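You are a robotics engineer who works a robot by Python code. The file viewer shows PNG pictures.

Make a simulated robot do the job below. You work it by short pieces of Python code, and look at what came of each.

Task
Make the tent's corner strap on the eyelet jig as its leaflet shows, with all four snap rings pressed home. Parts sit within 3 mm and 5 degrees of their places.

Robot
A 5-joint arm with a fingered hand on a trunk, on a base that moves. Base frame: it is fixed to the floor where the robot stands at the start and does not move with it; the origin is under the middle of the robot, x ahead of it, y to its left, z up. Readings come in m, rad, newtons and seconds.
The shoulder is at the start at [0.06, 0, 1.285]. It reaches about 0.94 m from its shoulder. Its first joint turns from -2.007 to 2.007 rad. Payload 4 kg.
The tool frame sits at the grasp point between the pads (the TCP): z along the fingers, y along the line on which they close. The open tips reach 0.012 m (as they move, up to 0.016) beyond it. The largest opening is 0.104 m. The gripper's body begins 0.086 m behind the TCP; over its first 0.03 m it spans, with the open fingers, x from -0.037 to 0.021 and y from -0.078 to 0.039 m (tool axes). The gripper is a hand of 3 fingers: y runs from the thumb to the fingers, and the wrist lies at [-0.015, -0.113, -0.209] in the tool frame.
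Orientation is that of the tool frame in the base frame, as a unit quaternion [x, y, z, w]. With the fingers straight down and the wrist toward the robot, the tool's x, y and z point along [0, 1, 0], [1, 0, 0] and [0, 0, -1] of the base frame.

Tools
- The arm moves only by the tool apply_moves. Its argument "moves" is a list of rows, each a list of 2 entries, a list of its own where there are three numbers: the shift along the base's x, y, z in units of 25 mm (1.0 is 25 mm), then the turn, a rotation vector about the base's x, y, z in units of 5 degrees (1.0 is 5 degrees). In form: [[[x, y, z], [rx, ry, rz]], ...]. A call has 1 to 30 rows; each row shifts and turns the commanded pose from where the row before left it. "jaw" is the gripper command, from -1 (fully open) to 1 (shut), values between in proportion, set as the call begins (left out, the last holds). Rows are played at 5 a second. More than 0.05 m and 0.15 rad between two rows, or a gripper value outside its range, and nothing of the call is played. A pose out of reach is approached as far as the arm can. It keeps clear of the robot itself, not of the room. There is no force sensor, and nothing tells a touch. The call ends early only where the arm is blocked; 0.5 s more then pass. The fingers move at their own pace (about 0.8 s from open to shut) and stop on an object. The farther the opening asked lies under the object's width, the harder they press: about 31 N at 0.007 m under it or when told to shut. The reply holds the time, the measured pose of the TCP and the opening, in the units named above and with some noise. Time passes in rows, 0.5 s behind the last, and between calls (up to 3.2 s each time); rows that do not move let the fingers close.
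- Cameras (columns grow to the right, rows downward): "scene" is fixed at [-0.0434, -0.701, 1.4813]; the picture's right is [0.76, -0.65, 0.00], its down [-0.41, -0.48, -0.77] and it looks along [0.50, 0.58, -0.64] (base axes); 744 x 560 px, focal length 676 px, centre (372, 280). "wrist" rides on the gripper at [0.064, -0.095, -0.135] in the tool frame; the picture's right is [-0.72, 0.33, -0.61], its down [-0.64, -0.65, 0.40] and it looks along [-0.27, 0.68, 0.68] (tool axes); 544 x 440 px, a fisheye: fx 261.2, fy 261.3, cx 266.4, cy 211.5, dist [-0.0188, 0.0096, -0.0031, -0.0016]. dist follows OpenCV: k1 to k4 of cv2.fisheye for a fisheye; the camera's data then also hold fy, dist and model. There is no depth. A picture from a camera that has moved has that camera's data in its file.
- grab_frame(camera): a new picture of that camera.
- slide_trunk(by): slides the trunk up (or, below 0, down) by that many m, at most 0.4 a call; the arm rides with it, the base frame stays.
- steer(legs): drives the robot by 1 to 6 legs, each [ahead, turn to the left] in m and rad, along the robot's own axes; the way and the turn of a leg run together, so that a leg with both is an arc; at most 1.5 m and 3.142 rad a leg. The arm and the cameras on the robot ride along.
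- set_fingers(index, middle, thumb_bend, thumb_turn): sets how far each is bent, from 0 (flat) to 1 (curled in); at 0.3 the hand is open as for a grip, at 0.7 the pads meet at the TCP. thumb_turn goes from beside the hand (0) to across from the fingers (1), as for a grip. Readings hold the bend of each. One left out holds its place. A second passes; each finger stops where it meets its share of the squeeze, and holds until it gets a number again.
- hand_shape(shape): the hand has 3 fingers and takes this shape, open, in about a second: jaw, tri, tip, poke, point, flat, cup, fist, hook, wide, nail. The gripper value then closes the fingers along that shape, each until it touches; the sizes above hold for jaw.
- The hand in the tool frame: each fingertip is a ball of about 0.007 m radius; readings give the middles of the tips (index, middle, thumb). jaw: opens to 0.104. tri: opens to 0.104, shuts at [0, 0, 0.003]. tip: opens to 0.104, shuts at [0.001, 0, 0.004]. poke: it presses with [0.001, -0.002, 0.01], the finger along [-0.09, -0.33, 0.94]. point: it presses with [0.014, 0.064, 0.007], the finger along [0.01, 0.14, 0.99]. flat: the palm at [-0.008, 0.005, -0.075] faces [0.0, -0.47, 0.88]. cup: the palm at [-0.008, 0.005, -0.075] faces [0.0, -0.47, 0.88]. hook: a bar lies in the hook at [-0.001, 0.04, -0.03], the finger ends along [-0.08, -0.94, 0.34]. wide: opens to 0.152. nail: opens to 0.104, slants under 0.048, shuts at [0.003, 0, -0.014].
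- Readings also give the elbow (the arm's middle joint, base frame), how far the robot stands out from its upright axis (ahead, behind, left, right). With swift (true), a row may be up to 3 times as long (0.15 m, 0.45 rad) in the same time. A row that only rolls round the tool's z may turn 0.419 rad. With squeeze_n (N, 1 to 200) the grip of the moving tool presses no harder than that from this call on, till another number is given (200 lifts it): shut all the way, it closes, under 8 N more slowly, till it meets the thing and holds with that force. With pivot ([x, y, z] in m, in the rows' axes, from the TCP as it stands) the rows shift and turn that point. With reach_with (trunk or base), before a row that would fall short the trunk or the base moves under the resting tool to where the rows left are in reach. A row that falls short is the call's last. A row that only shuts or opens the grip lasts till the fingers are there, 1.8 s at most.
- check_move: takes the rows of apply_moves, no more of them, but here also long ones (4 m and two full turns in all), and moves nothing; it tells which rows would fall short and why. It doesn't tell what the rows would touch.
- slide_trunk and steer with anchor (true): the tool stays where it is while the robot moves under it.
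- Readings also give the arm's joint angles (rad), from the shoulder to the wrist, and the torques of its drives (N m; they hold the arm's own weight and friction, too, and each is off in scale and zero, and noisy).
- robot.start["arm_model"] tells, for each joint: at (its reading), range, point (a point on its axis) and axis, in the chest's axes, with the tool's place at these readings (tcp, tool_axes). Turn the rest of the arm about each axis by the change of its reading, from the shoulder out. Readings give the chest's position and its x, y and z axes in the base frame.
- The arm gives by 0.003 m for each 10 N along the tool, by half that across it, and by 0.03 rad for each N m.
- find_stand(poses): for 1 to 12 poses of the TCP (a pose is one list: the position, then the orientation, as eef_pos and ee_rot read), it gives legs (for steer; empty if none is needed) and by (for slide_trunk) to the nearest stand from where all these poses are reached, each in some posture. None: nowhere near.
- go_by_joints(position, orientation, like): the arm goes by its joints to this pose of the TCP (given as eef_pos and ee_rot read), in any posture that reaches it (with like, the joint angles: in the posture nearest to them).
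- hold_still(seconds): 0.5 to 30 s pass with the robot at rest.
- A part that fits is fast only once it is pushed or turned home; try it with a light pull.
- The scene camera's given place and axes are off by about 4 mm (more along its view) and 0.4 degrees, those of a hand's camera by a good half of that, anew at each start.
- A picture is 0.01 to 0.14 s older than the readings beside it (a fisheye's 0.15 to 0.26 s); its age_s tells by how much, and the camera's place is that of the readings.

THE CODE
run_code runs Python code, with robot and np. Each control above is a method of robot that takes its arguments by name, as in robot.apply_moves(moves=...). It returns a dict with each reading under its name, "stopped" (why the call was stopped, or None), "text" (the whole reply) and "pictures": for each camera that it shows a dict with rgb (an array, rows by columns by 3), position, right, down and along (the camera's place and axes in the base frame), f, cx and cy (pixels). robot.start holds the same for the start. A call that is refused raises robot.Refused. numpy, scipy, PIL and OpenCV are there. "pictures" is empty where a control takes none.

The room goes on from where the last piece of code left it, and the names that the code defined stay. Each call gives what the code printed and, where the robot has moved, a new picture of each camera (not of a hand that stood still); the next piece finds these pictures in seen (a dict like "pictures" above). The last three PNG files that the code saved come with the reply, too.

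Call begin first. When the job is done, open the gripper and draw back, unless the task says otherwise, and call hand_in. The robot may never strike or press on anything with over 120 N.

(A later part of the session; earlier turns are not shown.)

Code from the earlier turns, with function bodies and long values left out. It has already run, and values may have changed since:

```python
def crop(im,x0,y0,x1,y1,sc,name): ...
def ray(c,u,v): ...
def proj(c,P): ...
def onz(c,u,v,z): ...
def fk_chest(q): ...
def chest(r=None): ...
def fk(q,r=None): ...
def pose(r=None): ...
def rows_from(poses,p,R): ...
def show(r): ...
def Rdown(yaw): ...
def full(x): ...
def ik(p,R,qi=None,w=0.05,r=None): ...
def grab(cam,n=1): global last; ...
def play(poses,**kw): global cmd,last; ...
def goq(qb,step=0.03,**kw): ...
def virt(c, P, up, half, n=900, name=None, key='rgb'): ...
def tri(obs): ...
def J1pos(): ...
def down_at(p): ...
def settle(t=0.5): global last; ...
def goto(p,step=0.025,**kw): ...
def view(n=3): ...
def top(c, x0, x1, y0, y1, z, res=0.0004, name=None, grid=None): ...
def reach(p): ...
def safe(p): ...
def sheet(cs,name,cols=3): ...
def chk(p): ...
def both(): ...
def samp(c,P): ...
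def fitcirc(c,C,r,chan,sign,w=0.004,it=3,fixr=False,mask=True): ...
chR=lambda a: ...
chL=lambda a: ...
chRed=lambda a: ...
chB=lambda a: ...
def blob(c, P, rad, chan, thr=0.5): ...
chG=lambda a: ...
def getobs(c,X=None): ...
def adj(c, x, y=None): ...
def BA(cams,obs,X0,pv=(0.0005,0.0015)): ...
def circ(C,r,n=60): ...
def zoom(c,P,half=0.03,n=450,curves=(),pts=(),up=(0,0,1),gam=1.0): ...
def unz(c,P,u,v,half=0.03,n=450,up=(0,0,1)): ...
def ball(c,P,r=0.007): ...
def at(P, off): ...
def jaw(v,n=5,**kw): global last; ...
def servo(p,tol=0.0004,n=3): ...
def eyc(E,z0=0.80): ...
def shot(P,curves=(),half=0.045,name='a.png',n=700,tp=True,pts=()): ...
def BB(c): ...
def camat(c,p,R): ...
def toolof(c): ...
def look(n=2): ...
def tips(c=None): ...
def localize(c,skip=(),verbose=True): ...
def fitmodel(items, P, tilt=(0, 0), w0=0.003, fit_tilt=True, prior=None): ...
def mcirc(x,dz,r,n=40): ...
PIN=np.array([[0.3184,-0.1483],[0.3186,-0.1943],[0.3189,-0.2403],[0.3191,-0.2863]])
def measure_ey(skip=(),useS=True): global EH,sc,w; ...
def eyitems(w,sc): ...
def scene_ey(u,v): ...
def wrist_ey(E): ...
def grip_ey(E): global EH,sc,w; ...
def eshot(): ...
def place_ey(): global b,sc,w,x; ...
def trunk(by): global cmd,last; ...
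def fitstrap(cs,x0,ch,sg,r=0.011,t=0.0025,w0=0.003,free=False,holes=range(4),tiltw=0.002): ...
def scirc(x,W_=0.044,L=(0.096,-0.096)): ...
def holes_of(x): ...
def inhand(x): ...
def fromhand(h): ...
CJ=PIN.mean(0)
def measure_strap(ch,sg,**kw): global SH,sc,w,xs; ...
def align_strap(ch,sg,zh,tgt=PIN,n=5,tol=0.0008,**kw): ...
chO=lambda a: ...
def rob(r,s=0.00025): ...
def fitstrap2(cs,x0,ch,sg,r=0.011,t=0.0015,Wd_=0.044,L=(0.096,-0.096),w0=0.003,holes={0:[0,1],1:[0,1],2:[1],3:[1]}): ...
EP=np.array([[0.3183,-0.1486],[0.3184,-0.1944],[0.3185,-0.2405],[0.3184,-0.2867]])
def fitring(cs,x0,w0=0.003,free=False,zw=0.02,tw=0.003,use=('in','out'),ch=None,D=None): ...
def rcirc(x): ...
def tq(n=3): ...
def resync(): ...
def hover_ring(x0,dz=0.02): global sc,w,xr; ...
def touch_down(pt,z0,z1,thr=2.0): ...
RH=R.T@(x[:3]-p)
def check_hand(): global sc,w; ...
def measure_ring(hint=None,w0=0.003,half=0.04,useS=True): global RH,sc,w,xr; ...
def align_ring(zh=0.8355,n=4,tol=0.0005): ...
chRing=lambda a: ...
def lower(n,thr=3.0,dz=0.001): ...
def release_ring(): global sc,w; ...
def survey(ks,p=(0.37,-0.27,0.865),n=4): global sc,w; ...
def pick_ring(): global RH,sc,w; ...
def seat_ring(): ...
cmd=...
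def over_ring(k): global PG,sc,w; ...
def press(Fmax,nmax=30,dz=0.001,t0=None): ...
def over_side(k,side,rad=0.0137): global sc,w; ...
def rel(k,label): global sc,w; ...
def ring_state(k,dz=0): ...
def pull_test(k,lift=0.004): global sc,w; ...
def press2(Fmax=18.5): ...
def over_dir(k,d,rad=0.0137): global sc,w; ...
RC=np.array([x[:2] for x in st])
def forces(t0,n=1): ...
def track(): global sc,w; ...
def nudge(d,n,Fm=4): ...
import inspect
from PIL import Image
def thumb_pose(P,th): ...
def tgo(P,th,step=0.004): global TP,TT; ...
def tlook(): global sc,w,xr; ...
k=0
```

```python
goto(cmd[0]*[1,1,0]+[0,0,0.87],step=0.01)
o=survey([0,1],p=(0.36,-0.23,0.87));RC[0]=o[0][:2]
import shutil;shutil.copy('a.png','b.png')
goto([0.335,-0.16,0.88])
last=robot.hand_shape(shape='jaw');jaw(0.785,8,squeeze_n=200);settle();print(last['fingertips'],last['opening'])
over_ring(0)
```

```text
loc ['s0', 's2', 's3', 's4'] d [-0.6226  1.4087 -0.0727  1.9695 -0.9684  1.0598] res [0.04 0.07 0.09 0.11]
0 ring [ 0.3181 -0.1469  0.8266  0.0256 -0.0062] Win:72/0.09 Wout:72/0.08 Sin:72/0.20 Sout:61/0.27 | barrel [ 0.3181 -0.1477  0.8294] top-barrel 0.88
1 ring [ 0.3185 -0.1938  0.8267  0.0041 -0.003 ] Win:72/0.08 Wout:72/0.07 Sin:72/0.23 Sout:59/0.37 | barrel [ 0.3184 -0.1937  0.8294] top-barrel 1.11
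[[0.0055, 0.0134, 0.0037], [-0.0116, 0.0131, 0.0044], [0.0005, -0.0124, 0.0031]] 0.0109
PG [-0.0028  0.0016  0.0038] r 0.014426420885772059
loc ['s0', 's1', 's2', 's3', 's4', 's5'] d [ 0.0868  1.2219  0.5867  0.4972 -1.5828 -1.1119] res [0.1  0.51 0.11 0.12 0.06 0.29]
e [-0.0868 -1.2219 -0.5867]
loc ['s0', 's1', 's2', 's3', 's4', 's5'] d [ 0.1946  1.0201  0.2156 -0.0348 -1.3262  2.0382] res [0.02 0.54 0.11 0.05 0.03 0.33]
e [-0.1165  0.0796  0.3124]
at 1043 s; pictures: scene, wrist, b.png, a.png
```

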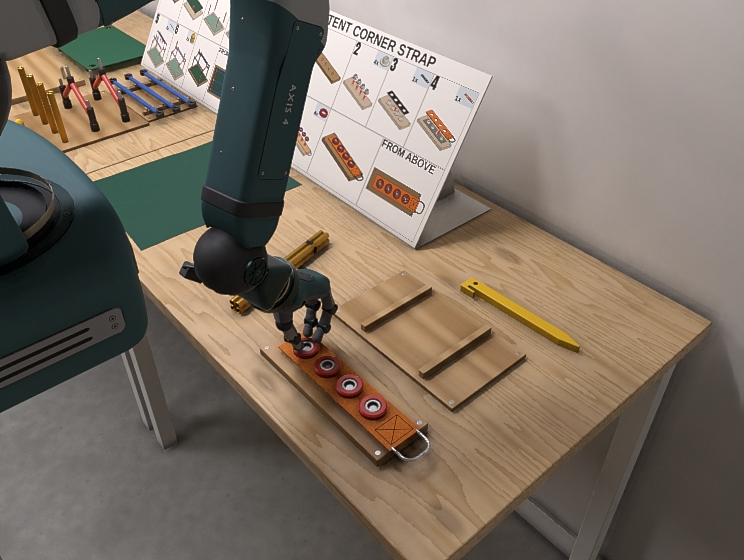

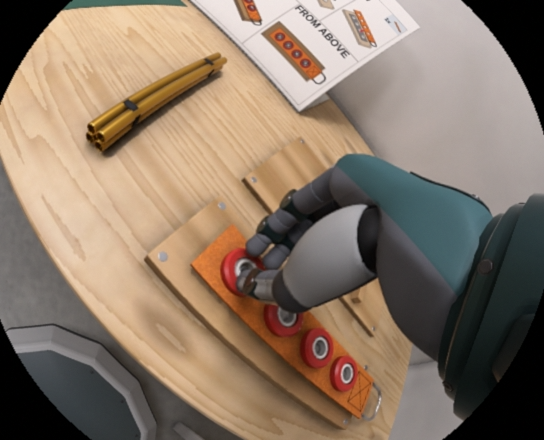

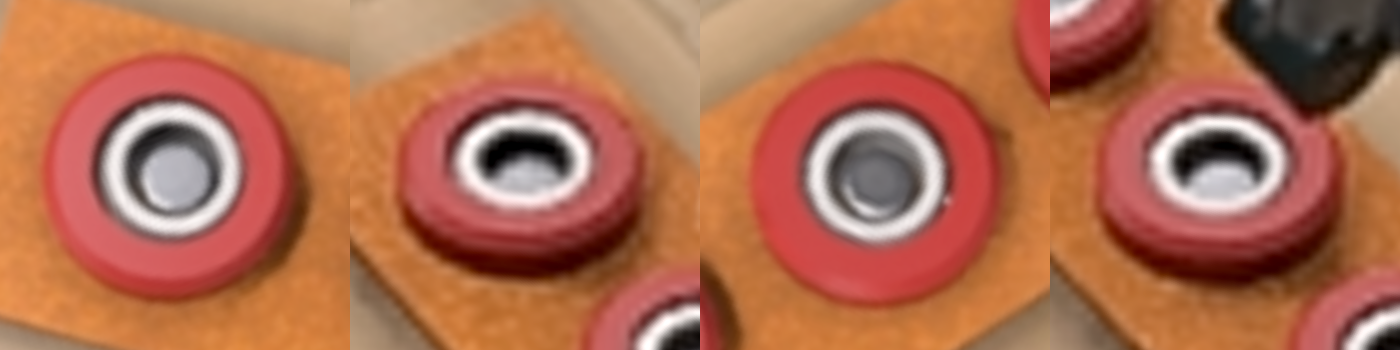

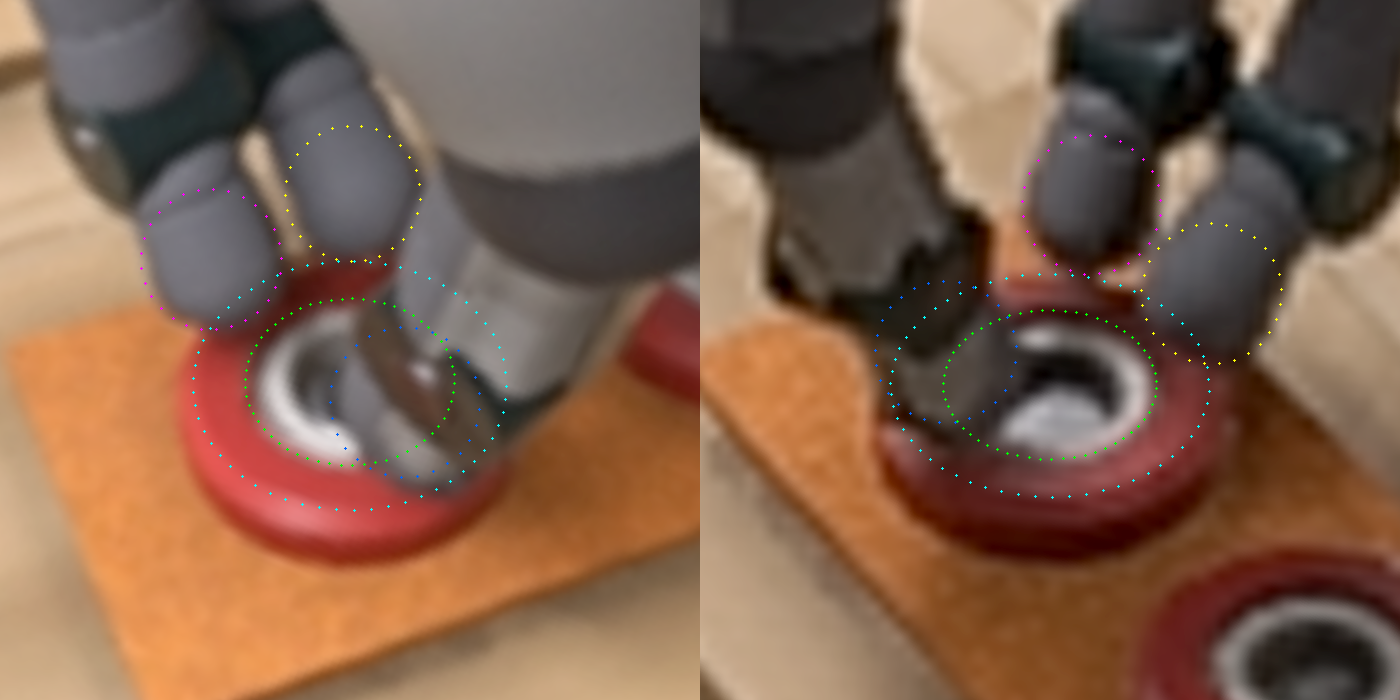

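```python
zs=cmd[0][2]
t0=press(20,nmax=20)
print(forces(t0,2))
w,sc=look();w=localize(w,verbose=False)
shot([*RC[0],0.832],[circ([*RC[0],0.8302],0.0107),circ([*RC[0],0.8302],0.016)],half=0.035)
```

```text
0.8435 F2 -0.8 Fr -0.3 Fz -0.2 d [0.6 1.6 0.1] z 0.8436 [[13.0, 4.0], [13.0, 4.0], [-12.0, 3.0]]
0.8425 F2 0.0 Fr 0.0 Fz -0.0 d [0.8 0.6 0.6] z 0.8431 [[13.0, 4.0], [13.0, 4.0], [-12.0, 3.0]]
0.8415 F2 2.6 Fr -0.7 Fz 3.7 d [0.8 0.7 1.6] z 0.8431 [[13.0, 4.0], [13.0, 4.0], [-13.0, 3.0]]
0.8405 F2 4.4 Fr -0.5 Fz 5.3 d [0.8 0.8 2.5] z 0.8430 [[13.0, 4.0], [13.0, 4.0], [-13.0, 3.0]]
0.8395 F2 6.7 Fr -0.6 Fz 7.3 d [0.9 0.9 3.6] z 0.8431 [[13.0, 4.0], [13.0, 4.0], [-13.0, 3.0]]
0.8385 F2 8.7 Fr -1.1 Fz 10.1 d [1.  1.  4.4] z 0.8429 [[11.0, 4.0], [13.0, 4.0], [-13.0, 3.0]]
0.8375 F2 14.0 Fr -0.2 Fz 14.2 d [1.3 1.4 5. ] z 0.8425 [[12.0, 4.0], [13.0, 4.0], [-14.0, 3.0]]
0.8365 F2 12.8 Fr 0.3 Fz 12.5 d [ 0.7 -0.   7.9] z 0.8444 [[12.0, 4.0], [13.0, 4.0], [-14.0, 3.0]]
0.8355 F2 16.3 Fr -1.2 Fz 17.8 d [0.8 0.4 8.5] z 0.8440 [[13.0, 4.0], [11.0, 4.0], [-14.0, 3.0]]
0.8345 F2 11.3 Fr -0.3 Fz 11.8 d [1.3 1.1 7.2] z 0.8417 [[7.0, 2.0], [9.0, 2.0], [-6.0, 1.0]]
0.8335 F2 18.1 Fr -3.8 Fz 23.3 d [-0.7  0.3  8.5] z 0.8420 [[13.0, 4.0], [14.0, 4.0], [-16.0, 4.0]]
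[-3.4673 22.6329]
no landmarks
at 1057 s; pictures: scene, wrist, a.png
```

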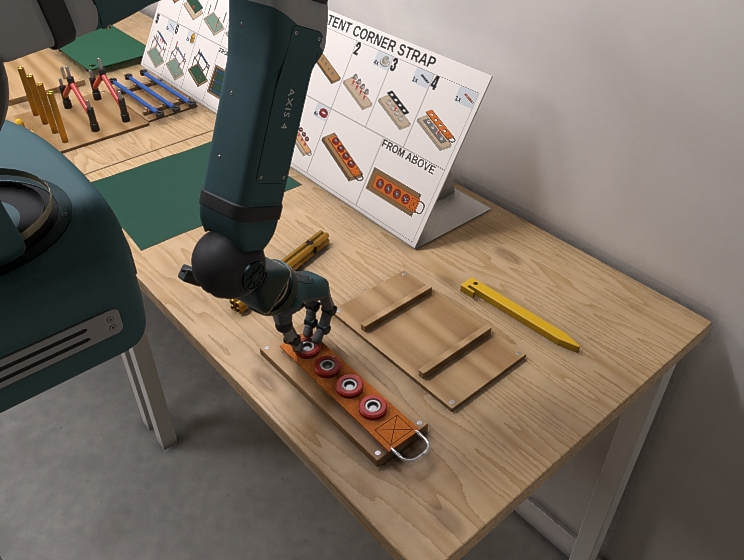

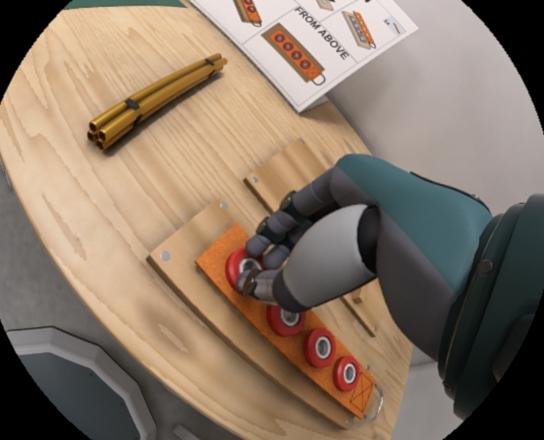

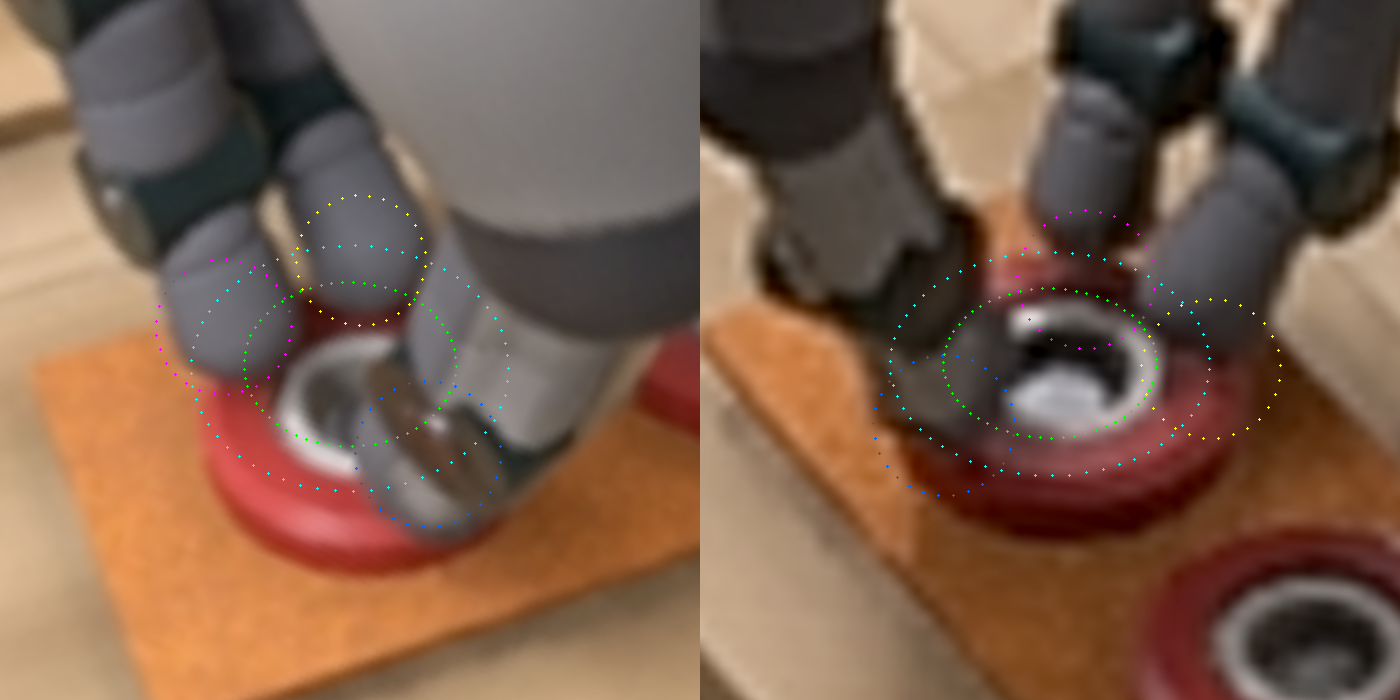

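```python
goto(cmd[0]*[1,1,0]+[0,0,0.8455],step=0.002);settle();print(forces(t0,2),last['fingertips'])
w,sc=look();w=localize(w)
for i in (1,2,3):
    x,info=fitring([sc],np.r_[EP[i],0.8265,0,0],zw=0.02);print(i,x[:5],info)
shot([*RC[0],0.832],[circ([*RC[0],0.8302],0.0107),circ([*RC[0],0.8302],0.016)],half=0.05)
```

```text
[-0.205   0.5745] [[0.0059, 0.0139, 0.0046], [-0.0108, 0.0129, 0.0041], [0.0002, -0.0122, 0.0034]]
loc ['s0', 's1', 's2', 's3', 's4', 's5'] d [-0.36    0.7118  0.2748  4.3085 -1.4921 -3.6798] res [0.09 0.27 0.05 0.06 0.07 0.11]
1 [ 0.3151 -0.1986  0.8327 -0.0153  0.0022] Sin:72/0.19 Sout:60/0.28
2 [ 0.3182 -0.2407  0.8278  0.0516 -0.0252] Sin:72/0.13 Sout:68/0.31
3 [ 0.3198 -0.2847  0.8247  0.0457 -0.0241] Sin:72/0.10 Sout:70/0.27
at 1061 s; pictures: scene, wrist, a.png
```

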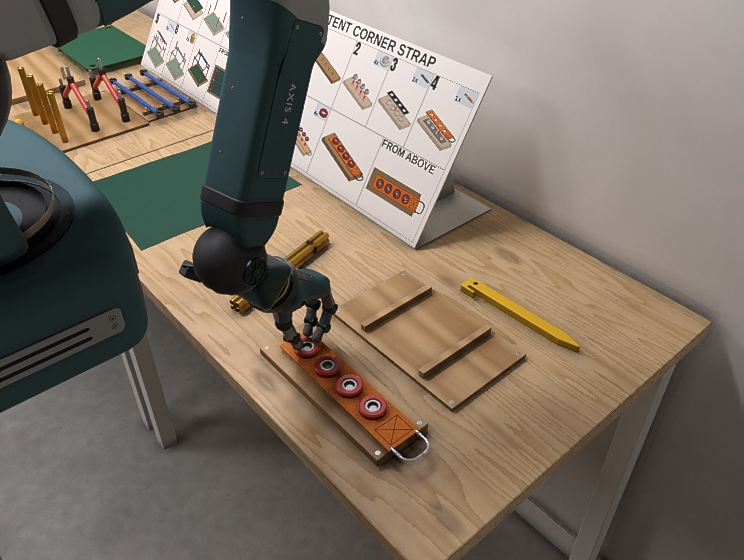

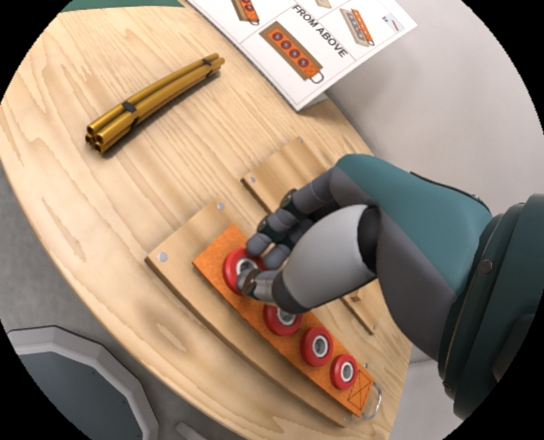

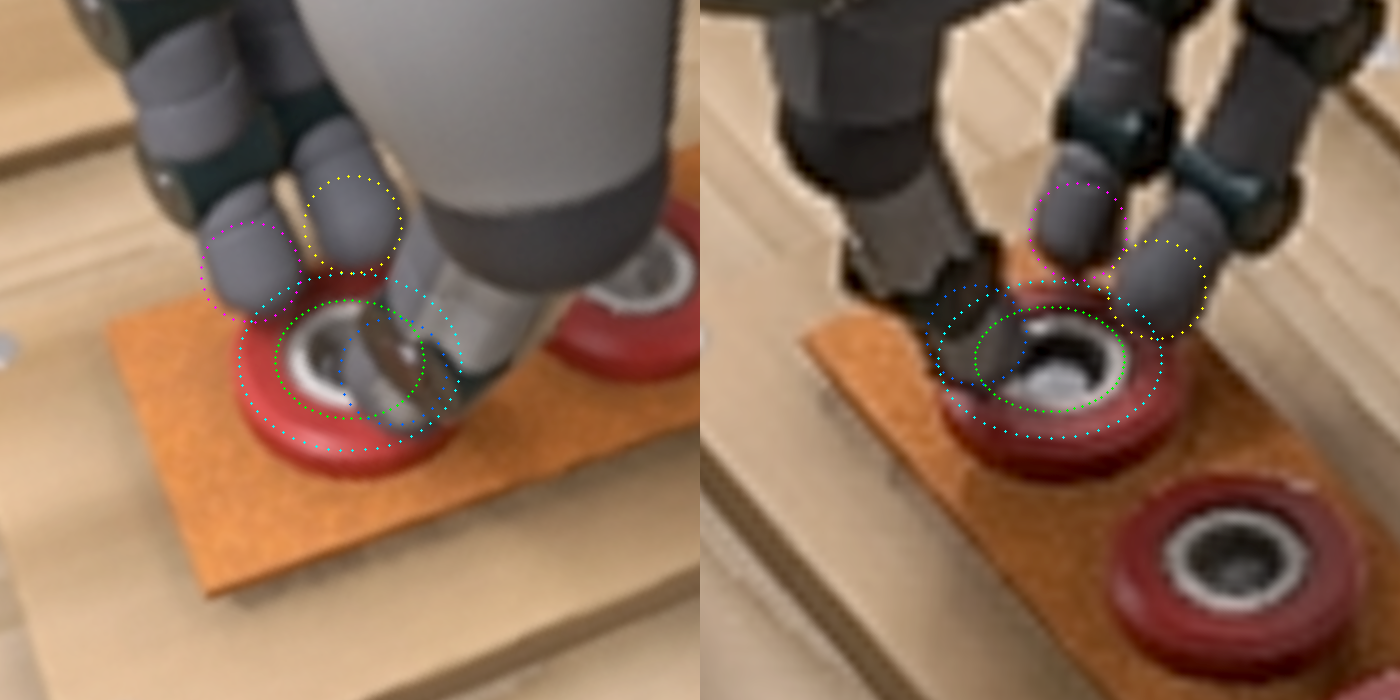

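```python
goto(cmd[0]+[0,0,0.004],step=0.002);settle()
w,sc=look(3);w=localize(w)
for i in (0,2,3):
    x,info=fitring([w,sc],np.r_[EP[i],0.8265,0,0],zw=0.02);print(i,x[:5],info)
shot([*RC[0],0.832],[circ([*RC[0],0.8302],0.0107),circ([*RC[0],0.8302],0.016)],half=0.05)
```

```text
loc ['s0', 's1', 's2', 's3', 's4', 's5'] d [-0.1835  0.9814 -0.258   5.425  -1.9494 -6.8044] res [0.07 0.34 0.06 0.09 0.11 0.24]
0 [ 0.3191 -0.1481  0.8269 -0.0042 -0.0002] Win:34/0.11 Wout:45/0.36 Sin:54/0.32 Sout:47/0.27
2 [ 0.3189 -0.2399  0.8266  0.0058 -0.014 ] Win:72/0.11 Wout:57/0.19 Sin:72/0.17 Sout:64/0.38
3 [ 0.3189 -0.2859  0.8264  0.0169 -0.0189] Win:72/0.12 Wout:53/0.45 Sin:72/0.09 Sout:68/0.33
at 1063 s; pictures: scene, wrist, a.png
```

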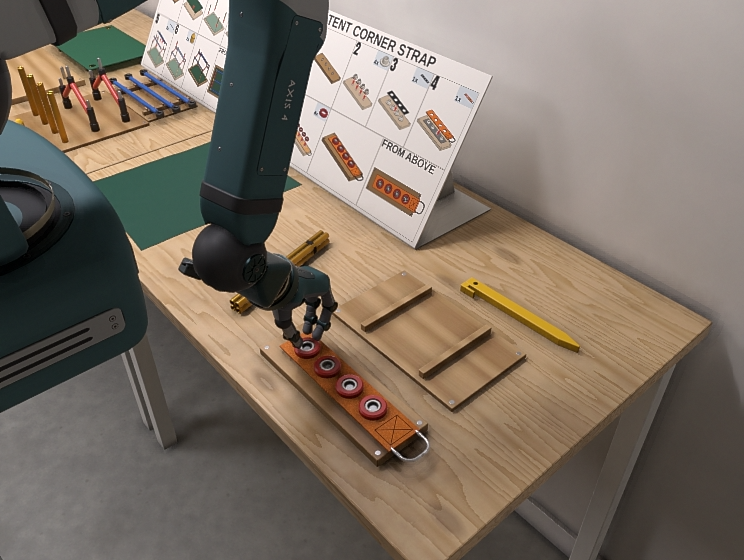

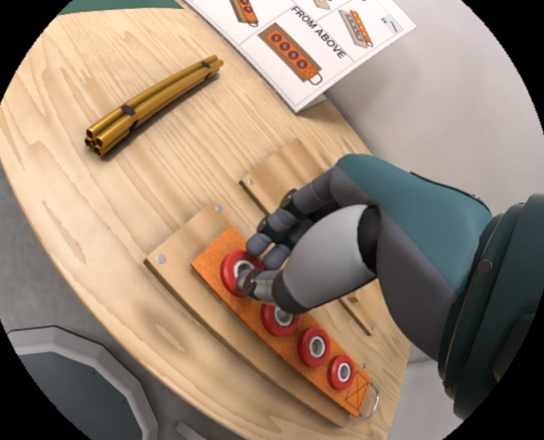

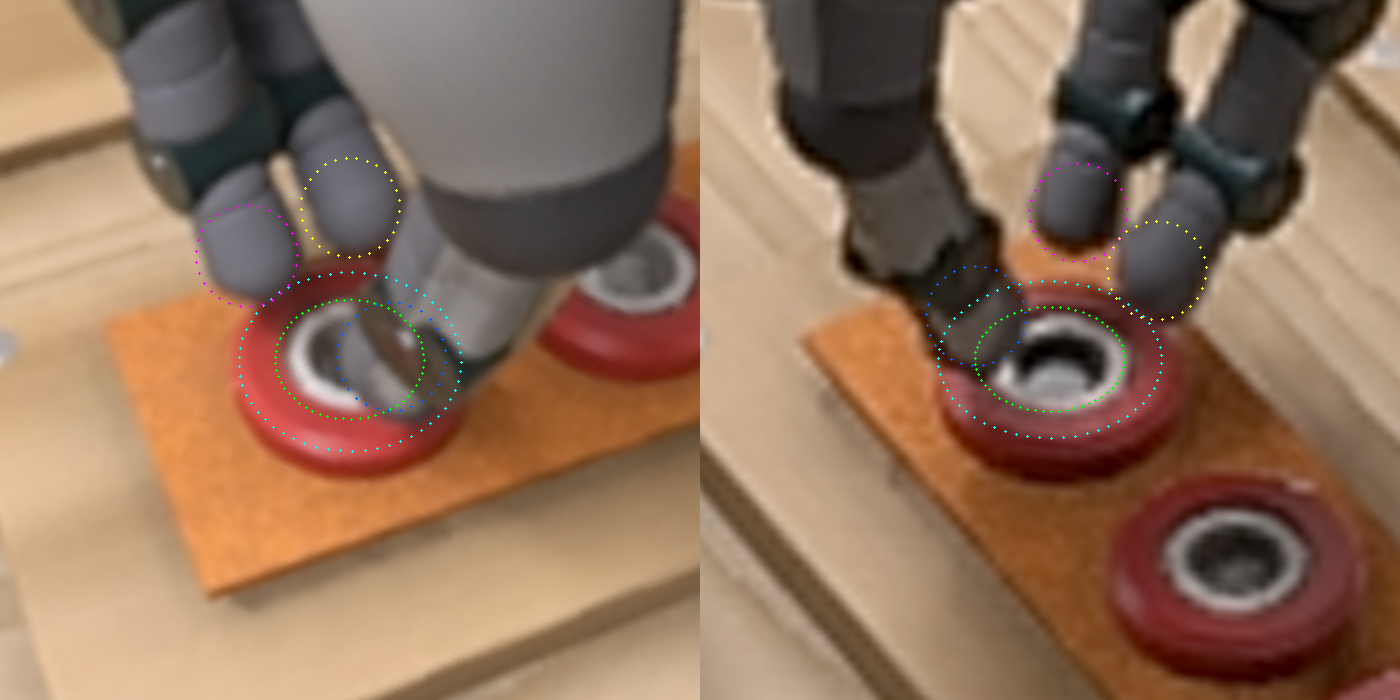

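```python
goto(cmd[0]*[1,1,0]+[0,0,0.88],step=0.008)
last=robot.hand_shape(shape='nail');jaw(0.11,4)
o=survey([0,1,2,3],p=(0.38,-0.27,0.872))
for i,x in enumerate(o): RC[i]=x[:2]
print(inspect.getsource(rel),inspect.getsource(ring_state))
```

```text
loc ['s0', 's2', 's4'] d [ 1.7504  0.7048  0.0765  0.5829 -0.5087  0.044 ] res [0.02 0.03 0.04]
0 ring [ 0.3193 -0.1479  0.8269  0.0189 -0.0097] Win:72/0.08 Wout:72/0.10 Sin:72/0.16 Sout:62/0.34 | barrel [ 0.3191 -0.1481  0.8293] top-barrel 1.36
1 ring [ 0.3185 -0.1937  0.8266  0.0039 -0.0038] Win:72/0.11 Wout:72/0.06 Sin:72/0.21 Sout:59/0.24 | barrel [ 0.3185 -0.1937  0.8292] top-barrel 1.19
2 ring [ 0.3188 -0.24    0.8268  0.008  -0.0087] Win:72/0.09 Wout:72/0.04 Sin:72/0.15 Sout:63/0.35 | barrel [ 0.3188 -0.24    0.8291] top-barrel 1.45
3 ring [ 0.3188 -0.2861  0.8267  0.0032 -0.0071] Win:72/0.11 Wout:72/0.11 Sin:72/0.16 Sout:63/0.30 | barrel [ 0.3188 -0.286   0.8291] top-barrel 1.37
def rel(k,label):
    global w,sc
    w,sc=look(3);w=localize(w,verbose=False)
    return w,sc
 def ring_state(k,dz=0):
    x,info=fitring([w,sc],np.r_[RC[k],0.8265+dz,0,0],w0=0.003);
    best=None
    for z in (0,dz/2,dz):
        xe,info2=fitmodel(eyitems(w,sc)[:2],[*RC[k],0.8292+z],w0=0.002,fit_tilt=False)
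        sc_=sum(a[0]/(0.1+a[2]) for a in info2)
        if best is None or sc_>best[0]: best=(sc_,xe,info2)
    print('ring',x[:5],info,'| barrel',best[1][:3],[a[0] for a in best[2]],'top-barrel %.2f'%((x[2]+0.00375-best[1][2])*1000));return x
at 1070 s; pictures: scene, wrist, a.png
```

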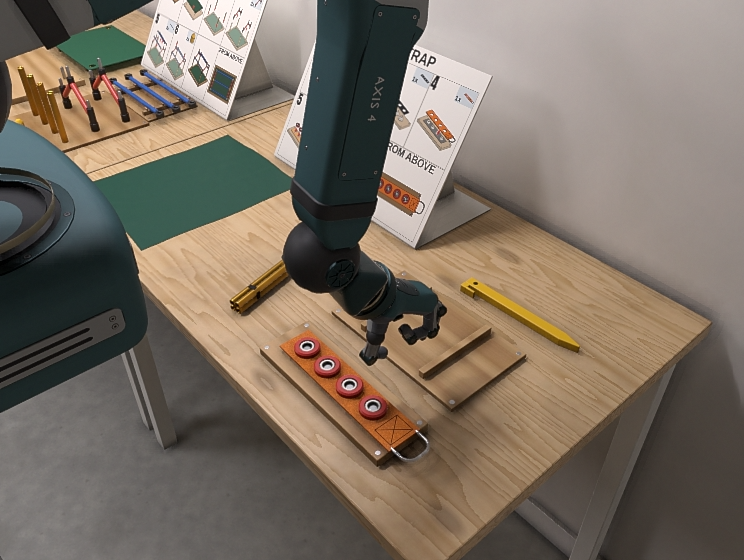

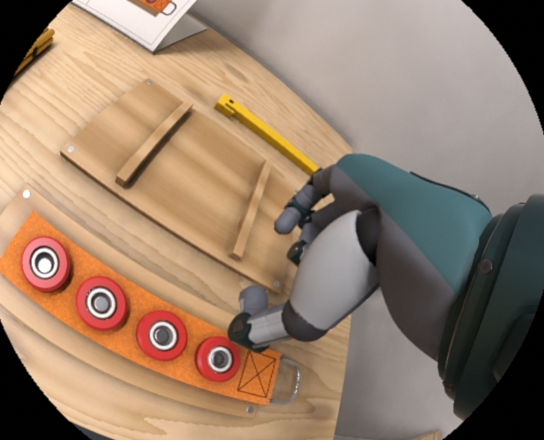

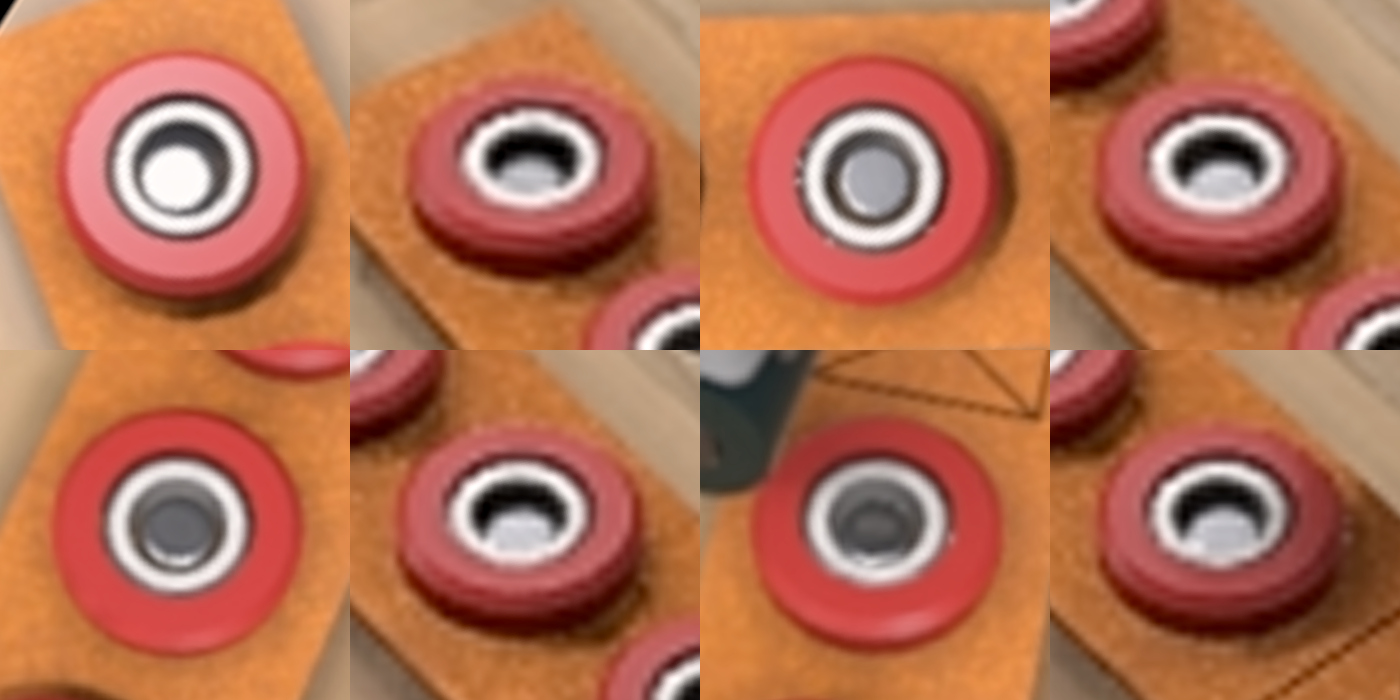

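```python
pull_test(0,lift=0.003)
```

```text
e [ 1.1092 -1.6632 -0.5559]
e [0.2529 0.398  0.3725]
0.0362
ring [ 0.3184 -0.1483  0.8272 -0.0007  0.0019] Win:71/0.10 Wout:51/0.12 Sin:58/0.16 Sout:30/0.54 | barrel [ 0.3184 -0.1484  0.8296] [72, 54] top-barrel 1.33
0.0357 F 1.1818181818181834 hand rose 0.0029805372710989264
ring [ 0.3183 -0.1479  0.8299  0.0138 -0.002 ] Win:72/0.14 Wout:50/0.13 Sin:58/0.18 Sout:35/0.67 | barrel [ 0.3181 -0.148   0.8326] [66, 64] top-barrel 1.03
at 1089 s; pictures: scene, wrist, a.png, b.png
```

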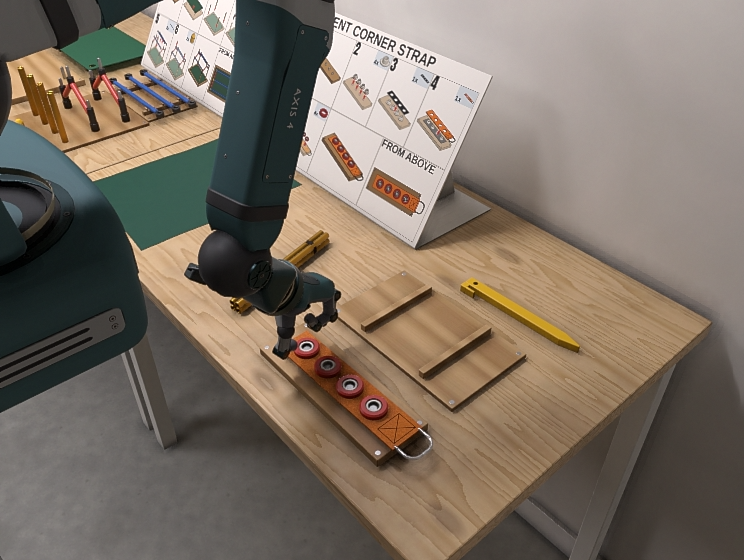

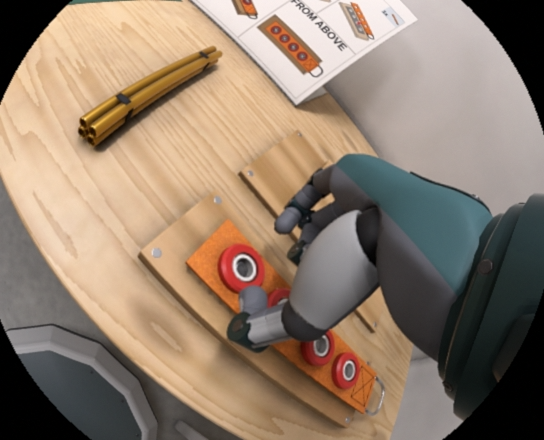

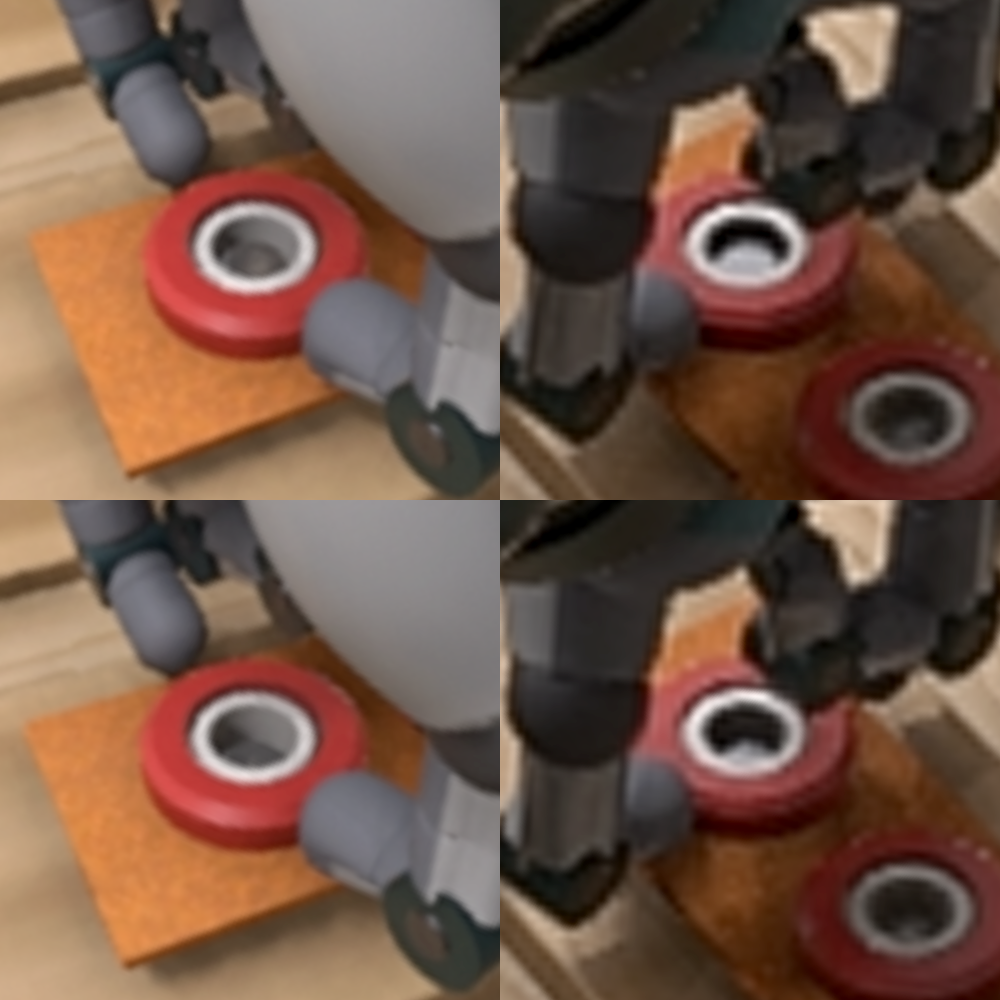

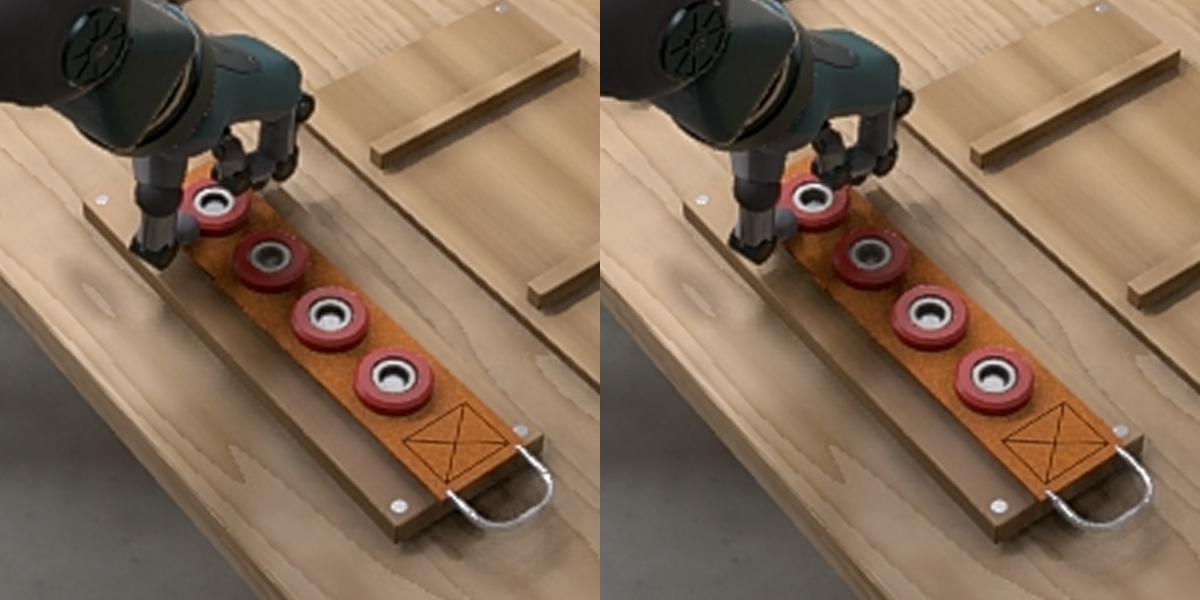

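```python
goto(cmd[0]*[1,1,0]+[0,0,0.875],step=0.008)
o=survey([0,1,2,3],p=(0.38,-0.27,0.872))
for i,x in enumerate(o): RC[i]=x[:2];print(i,(x[:2]-np.array(PIN)[i][:2])*1000)
sheet([zoom(c,[*CJ,0.82],0.14,700,gam=0.85) for c in(w,sc)],'b.png',2)
```

```text
loc ['s0', 's2', 's4'] d [-0.9265  1.483   0.7602  0.909   0.016   1.3563] res [0.05 0.01 0.08]
0 ring [ 0.3184 -0.1477  0.8266  0.026  -0.0006] Win:72/0.10 Wout:72/0.09 Sin:72/0.27 Sout:64/0.33 | barrel [ 0.3183 -0.1479  0.8293] top-barrel 1.03
1 ring [ 0.319  -0.1942  0.8268  0.0011  0.0023] Win:72/0.11 Wout:72/0.06 Sin:72/0.21 Sout:60/0.35 | barrel [ 0.3189 -0.1942  0.8294] top-barrel 1.16
2 ring [ 0.3192 -0.2404  0.8267  0.0159 -0.0114] Win:72/0.09 Wout:72/0.05 Sin:72/0.19 Sout:66/0.27 | barrel [ 0.3191 -0.2404  0.8291] top-barrel 1.43
3 ring [ 0.3197 -0.2865  0.8266  0.0072 -0.001 ] Win:72/0.12 Wout:65/0.19 Sin:72/0.16 Sout:62/0.30 | barrel [ 0.3198 -0.2865  0.8293] top-barrel 1.08
0 [0.0416 0.6059]
1 [0.3513 0.1352]
2 [ 0.2538 -0.1238]
3 [ 0.5958 -0.227 ]
at 1093 s; pictures: scene, wrist, a.png, b.png
```

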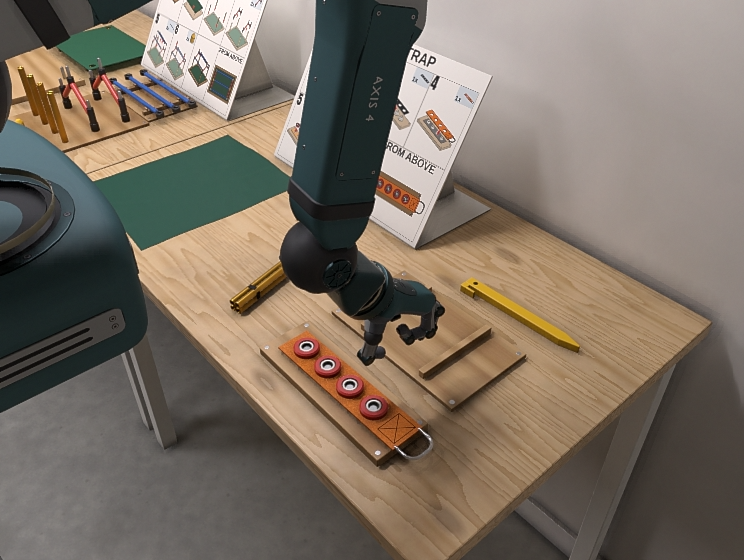

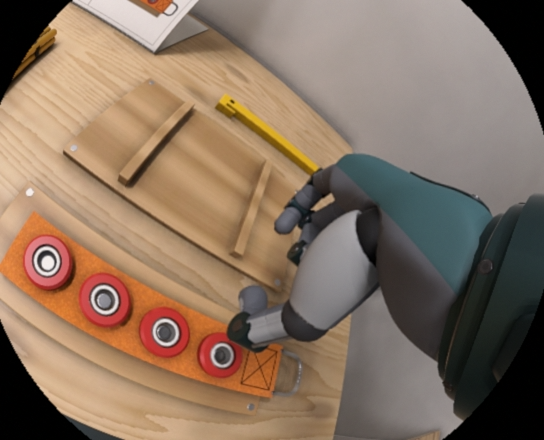

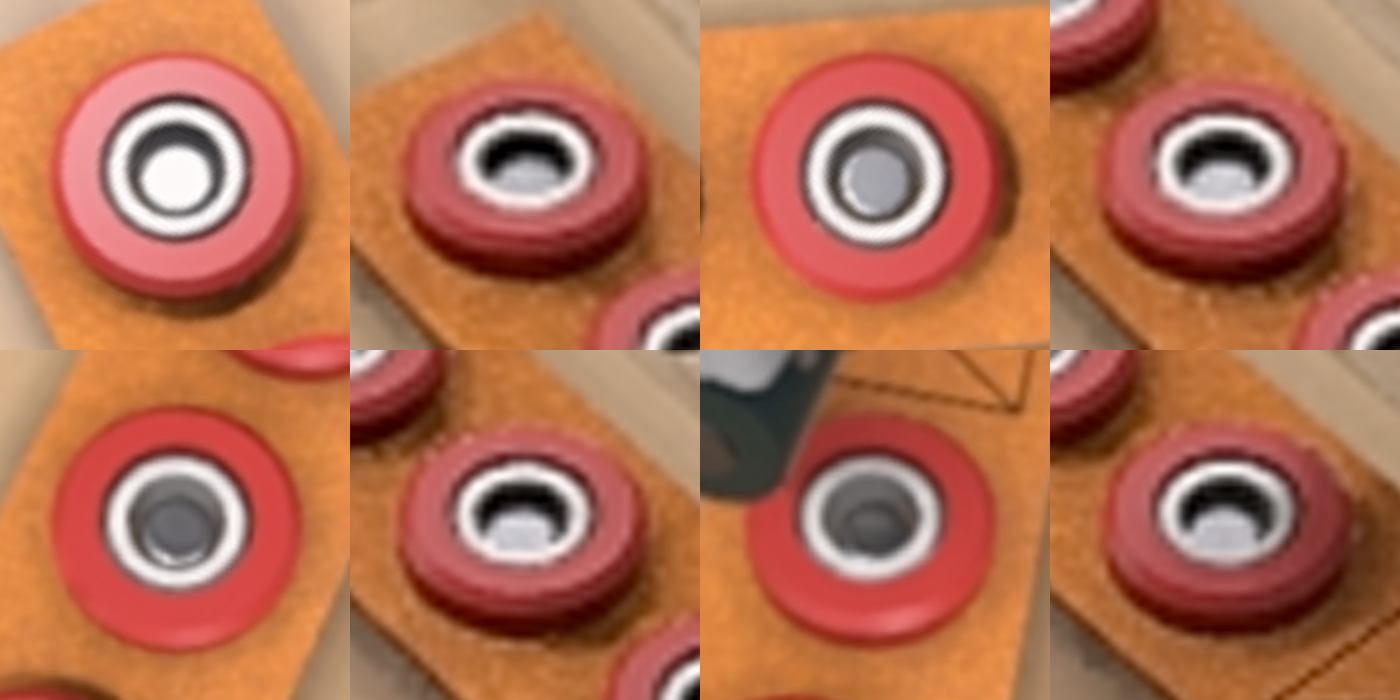

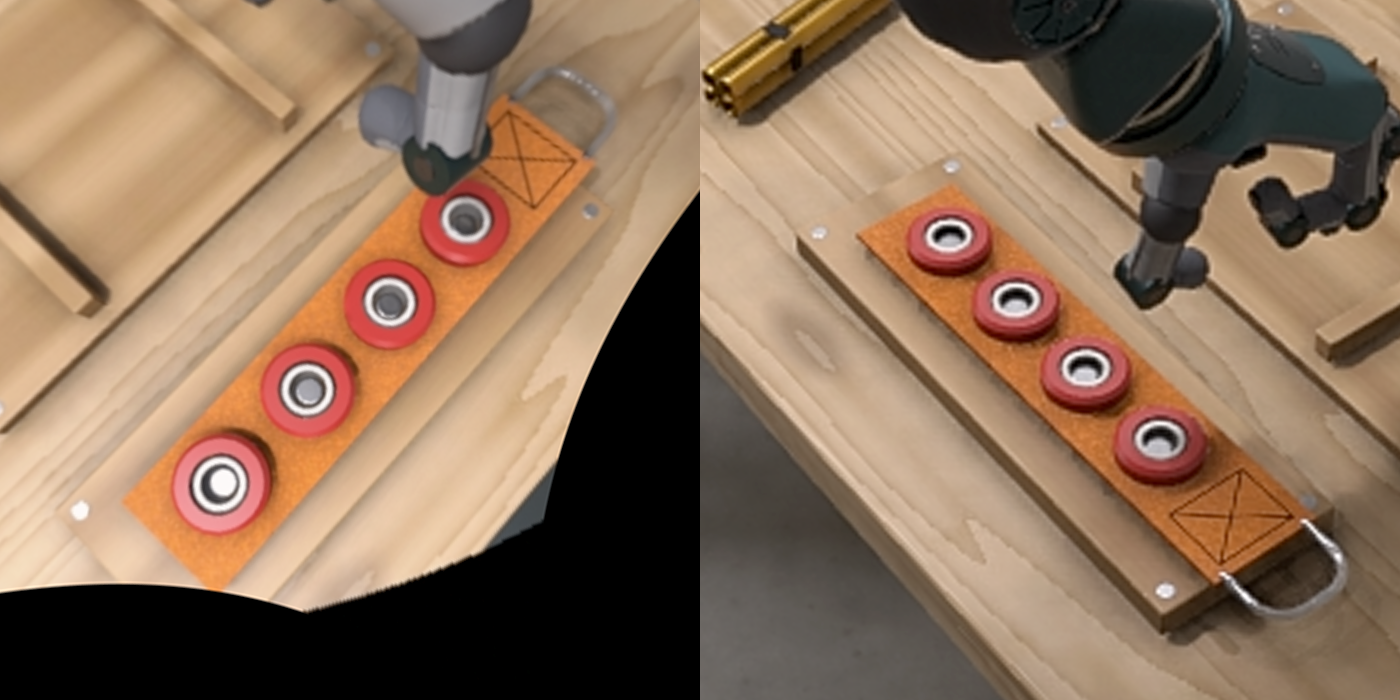

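```python
goto([0.42,-0.27,0.90]);goto([0.44,-0.27,0.98])
last=robot.hand_shape(shape='jaw');jaw(-1,6,squeeze_n=200)
goto([0.44,-0.34,1.0]);settle(2);print(last['stopped'],last['eef_pos'],last['opening'])
w,sc=look(4)
s0=robot.start['pictures']['scene']['rgb']
Image.fromarray(np.hstack([s0,sc['rgb'].astype(np.uint8)])).save('a.png')
Lf=onz(sc,385,150,0.93)
A_=Image.fromarray(sc['rgb'].astype(np.uint8)).crop((270,0,500,260)).resize((805,910),Image.LANCZOS)
B_=Image.fromarray(sc['rgb'].astype(np.uint8)).crop((240,280,470,540)).resize((805,910),Image.LANCZOS)
Image.fromarray(np.hstack([np.array(A_),np.array(B_)])).save('b.png')
```

```text
None [0.439, -0.3395, 1.0007] 0.0994
at 1101 s; pictures: scene, wrist, a.png, b.png
```

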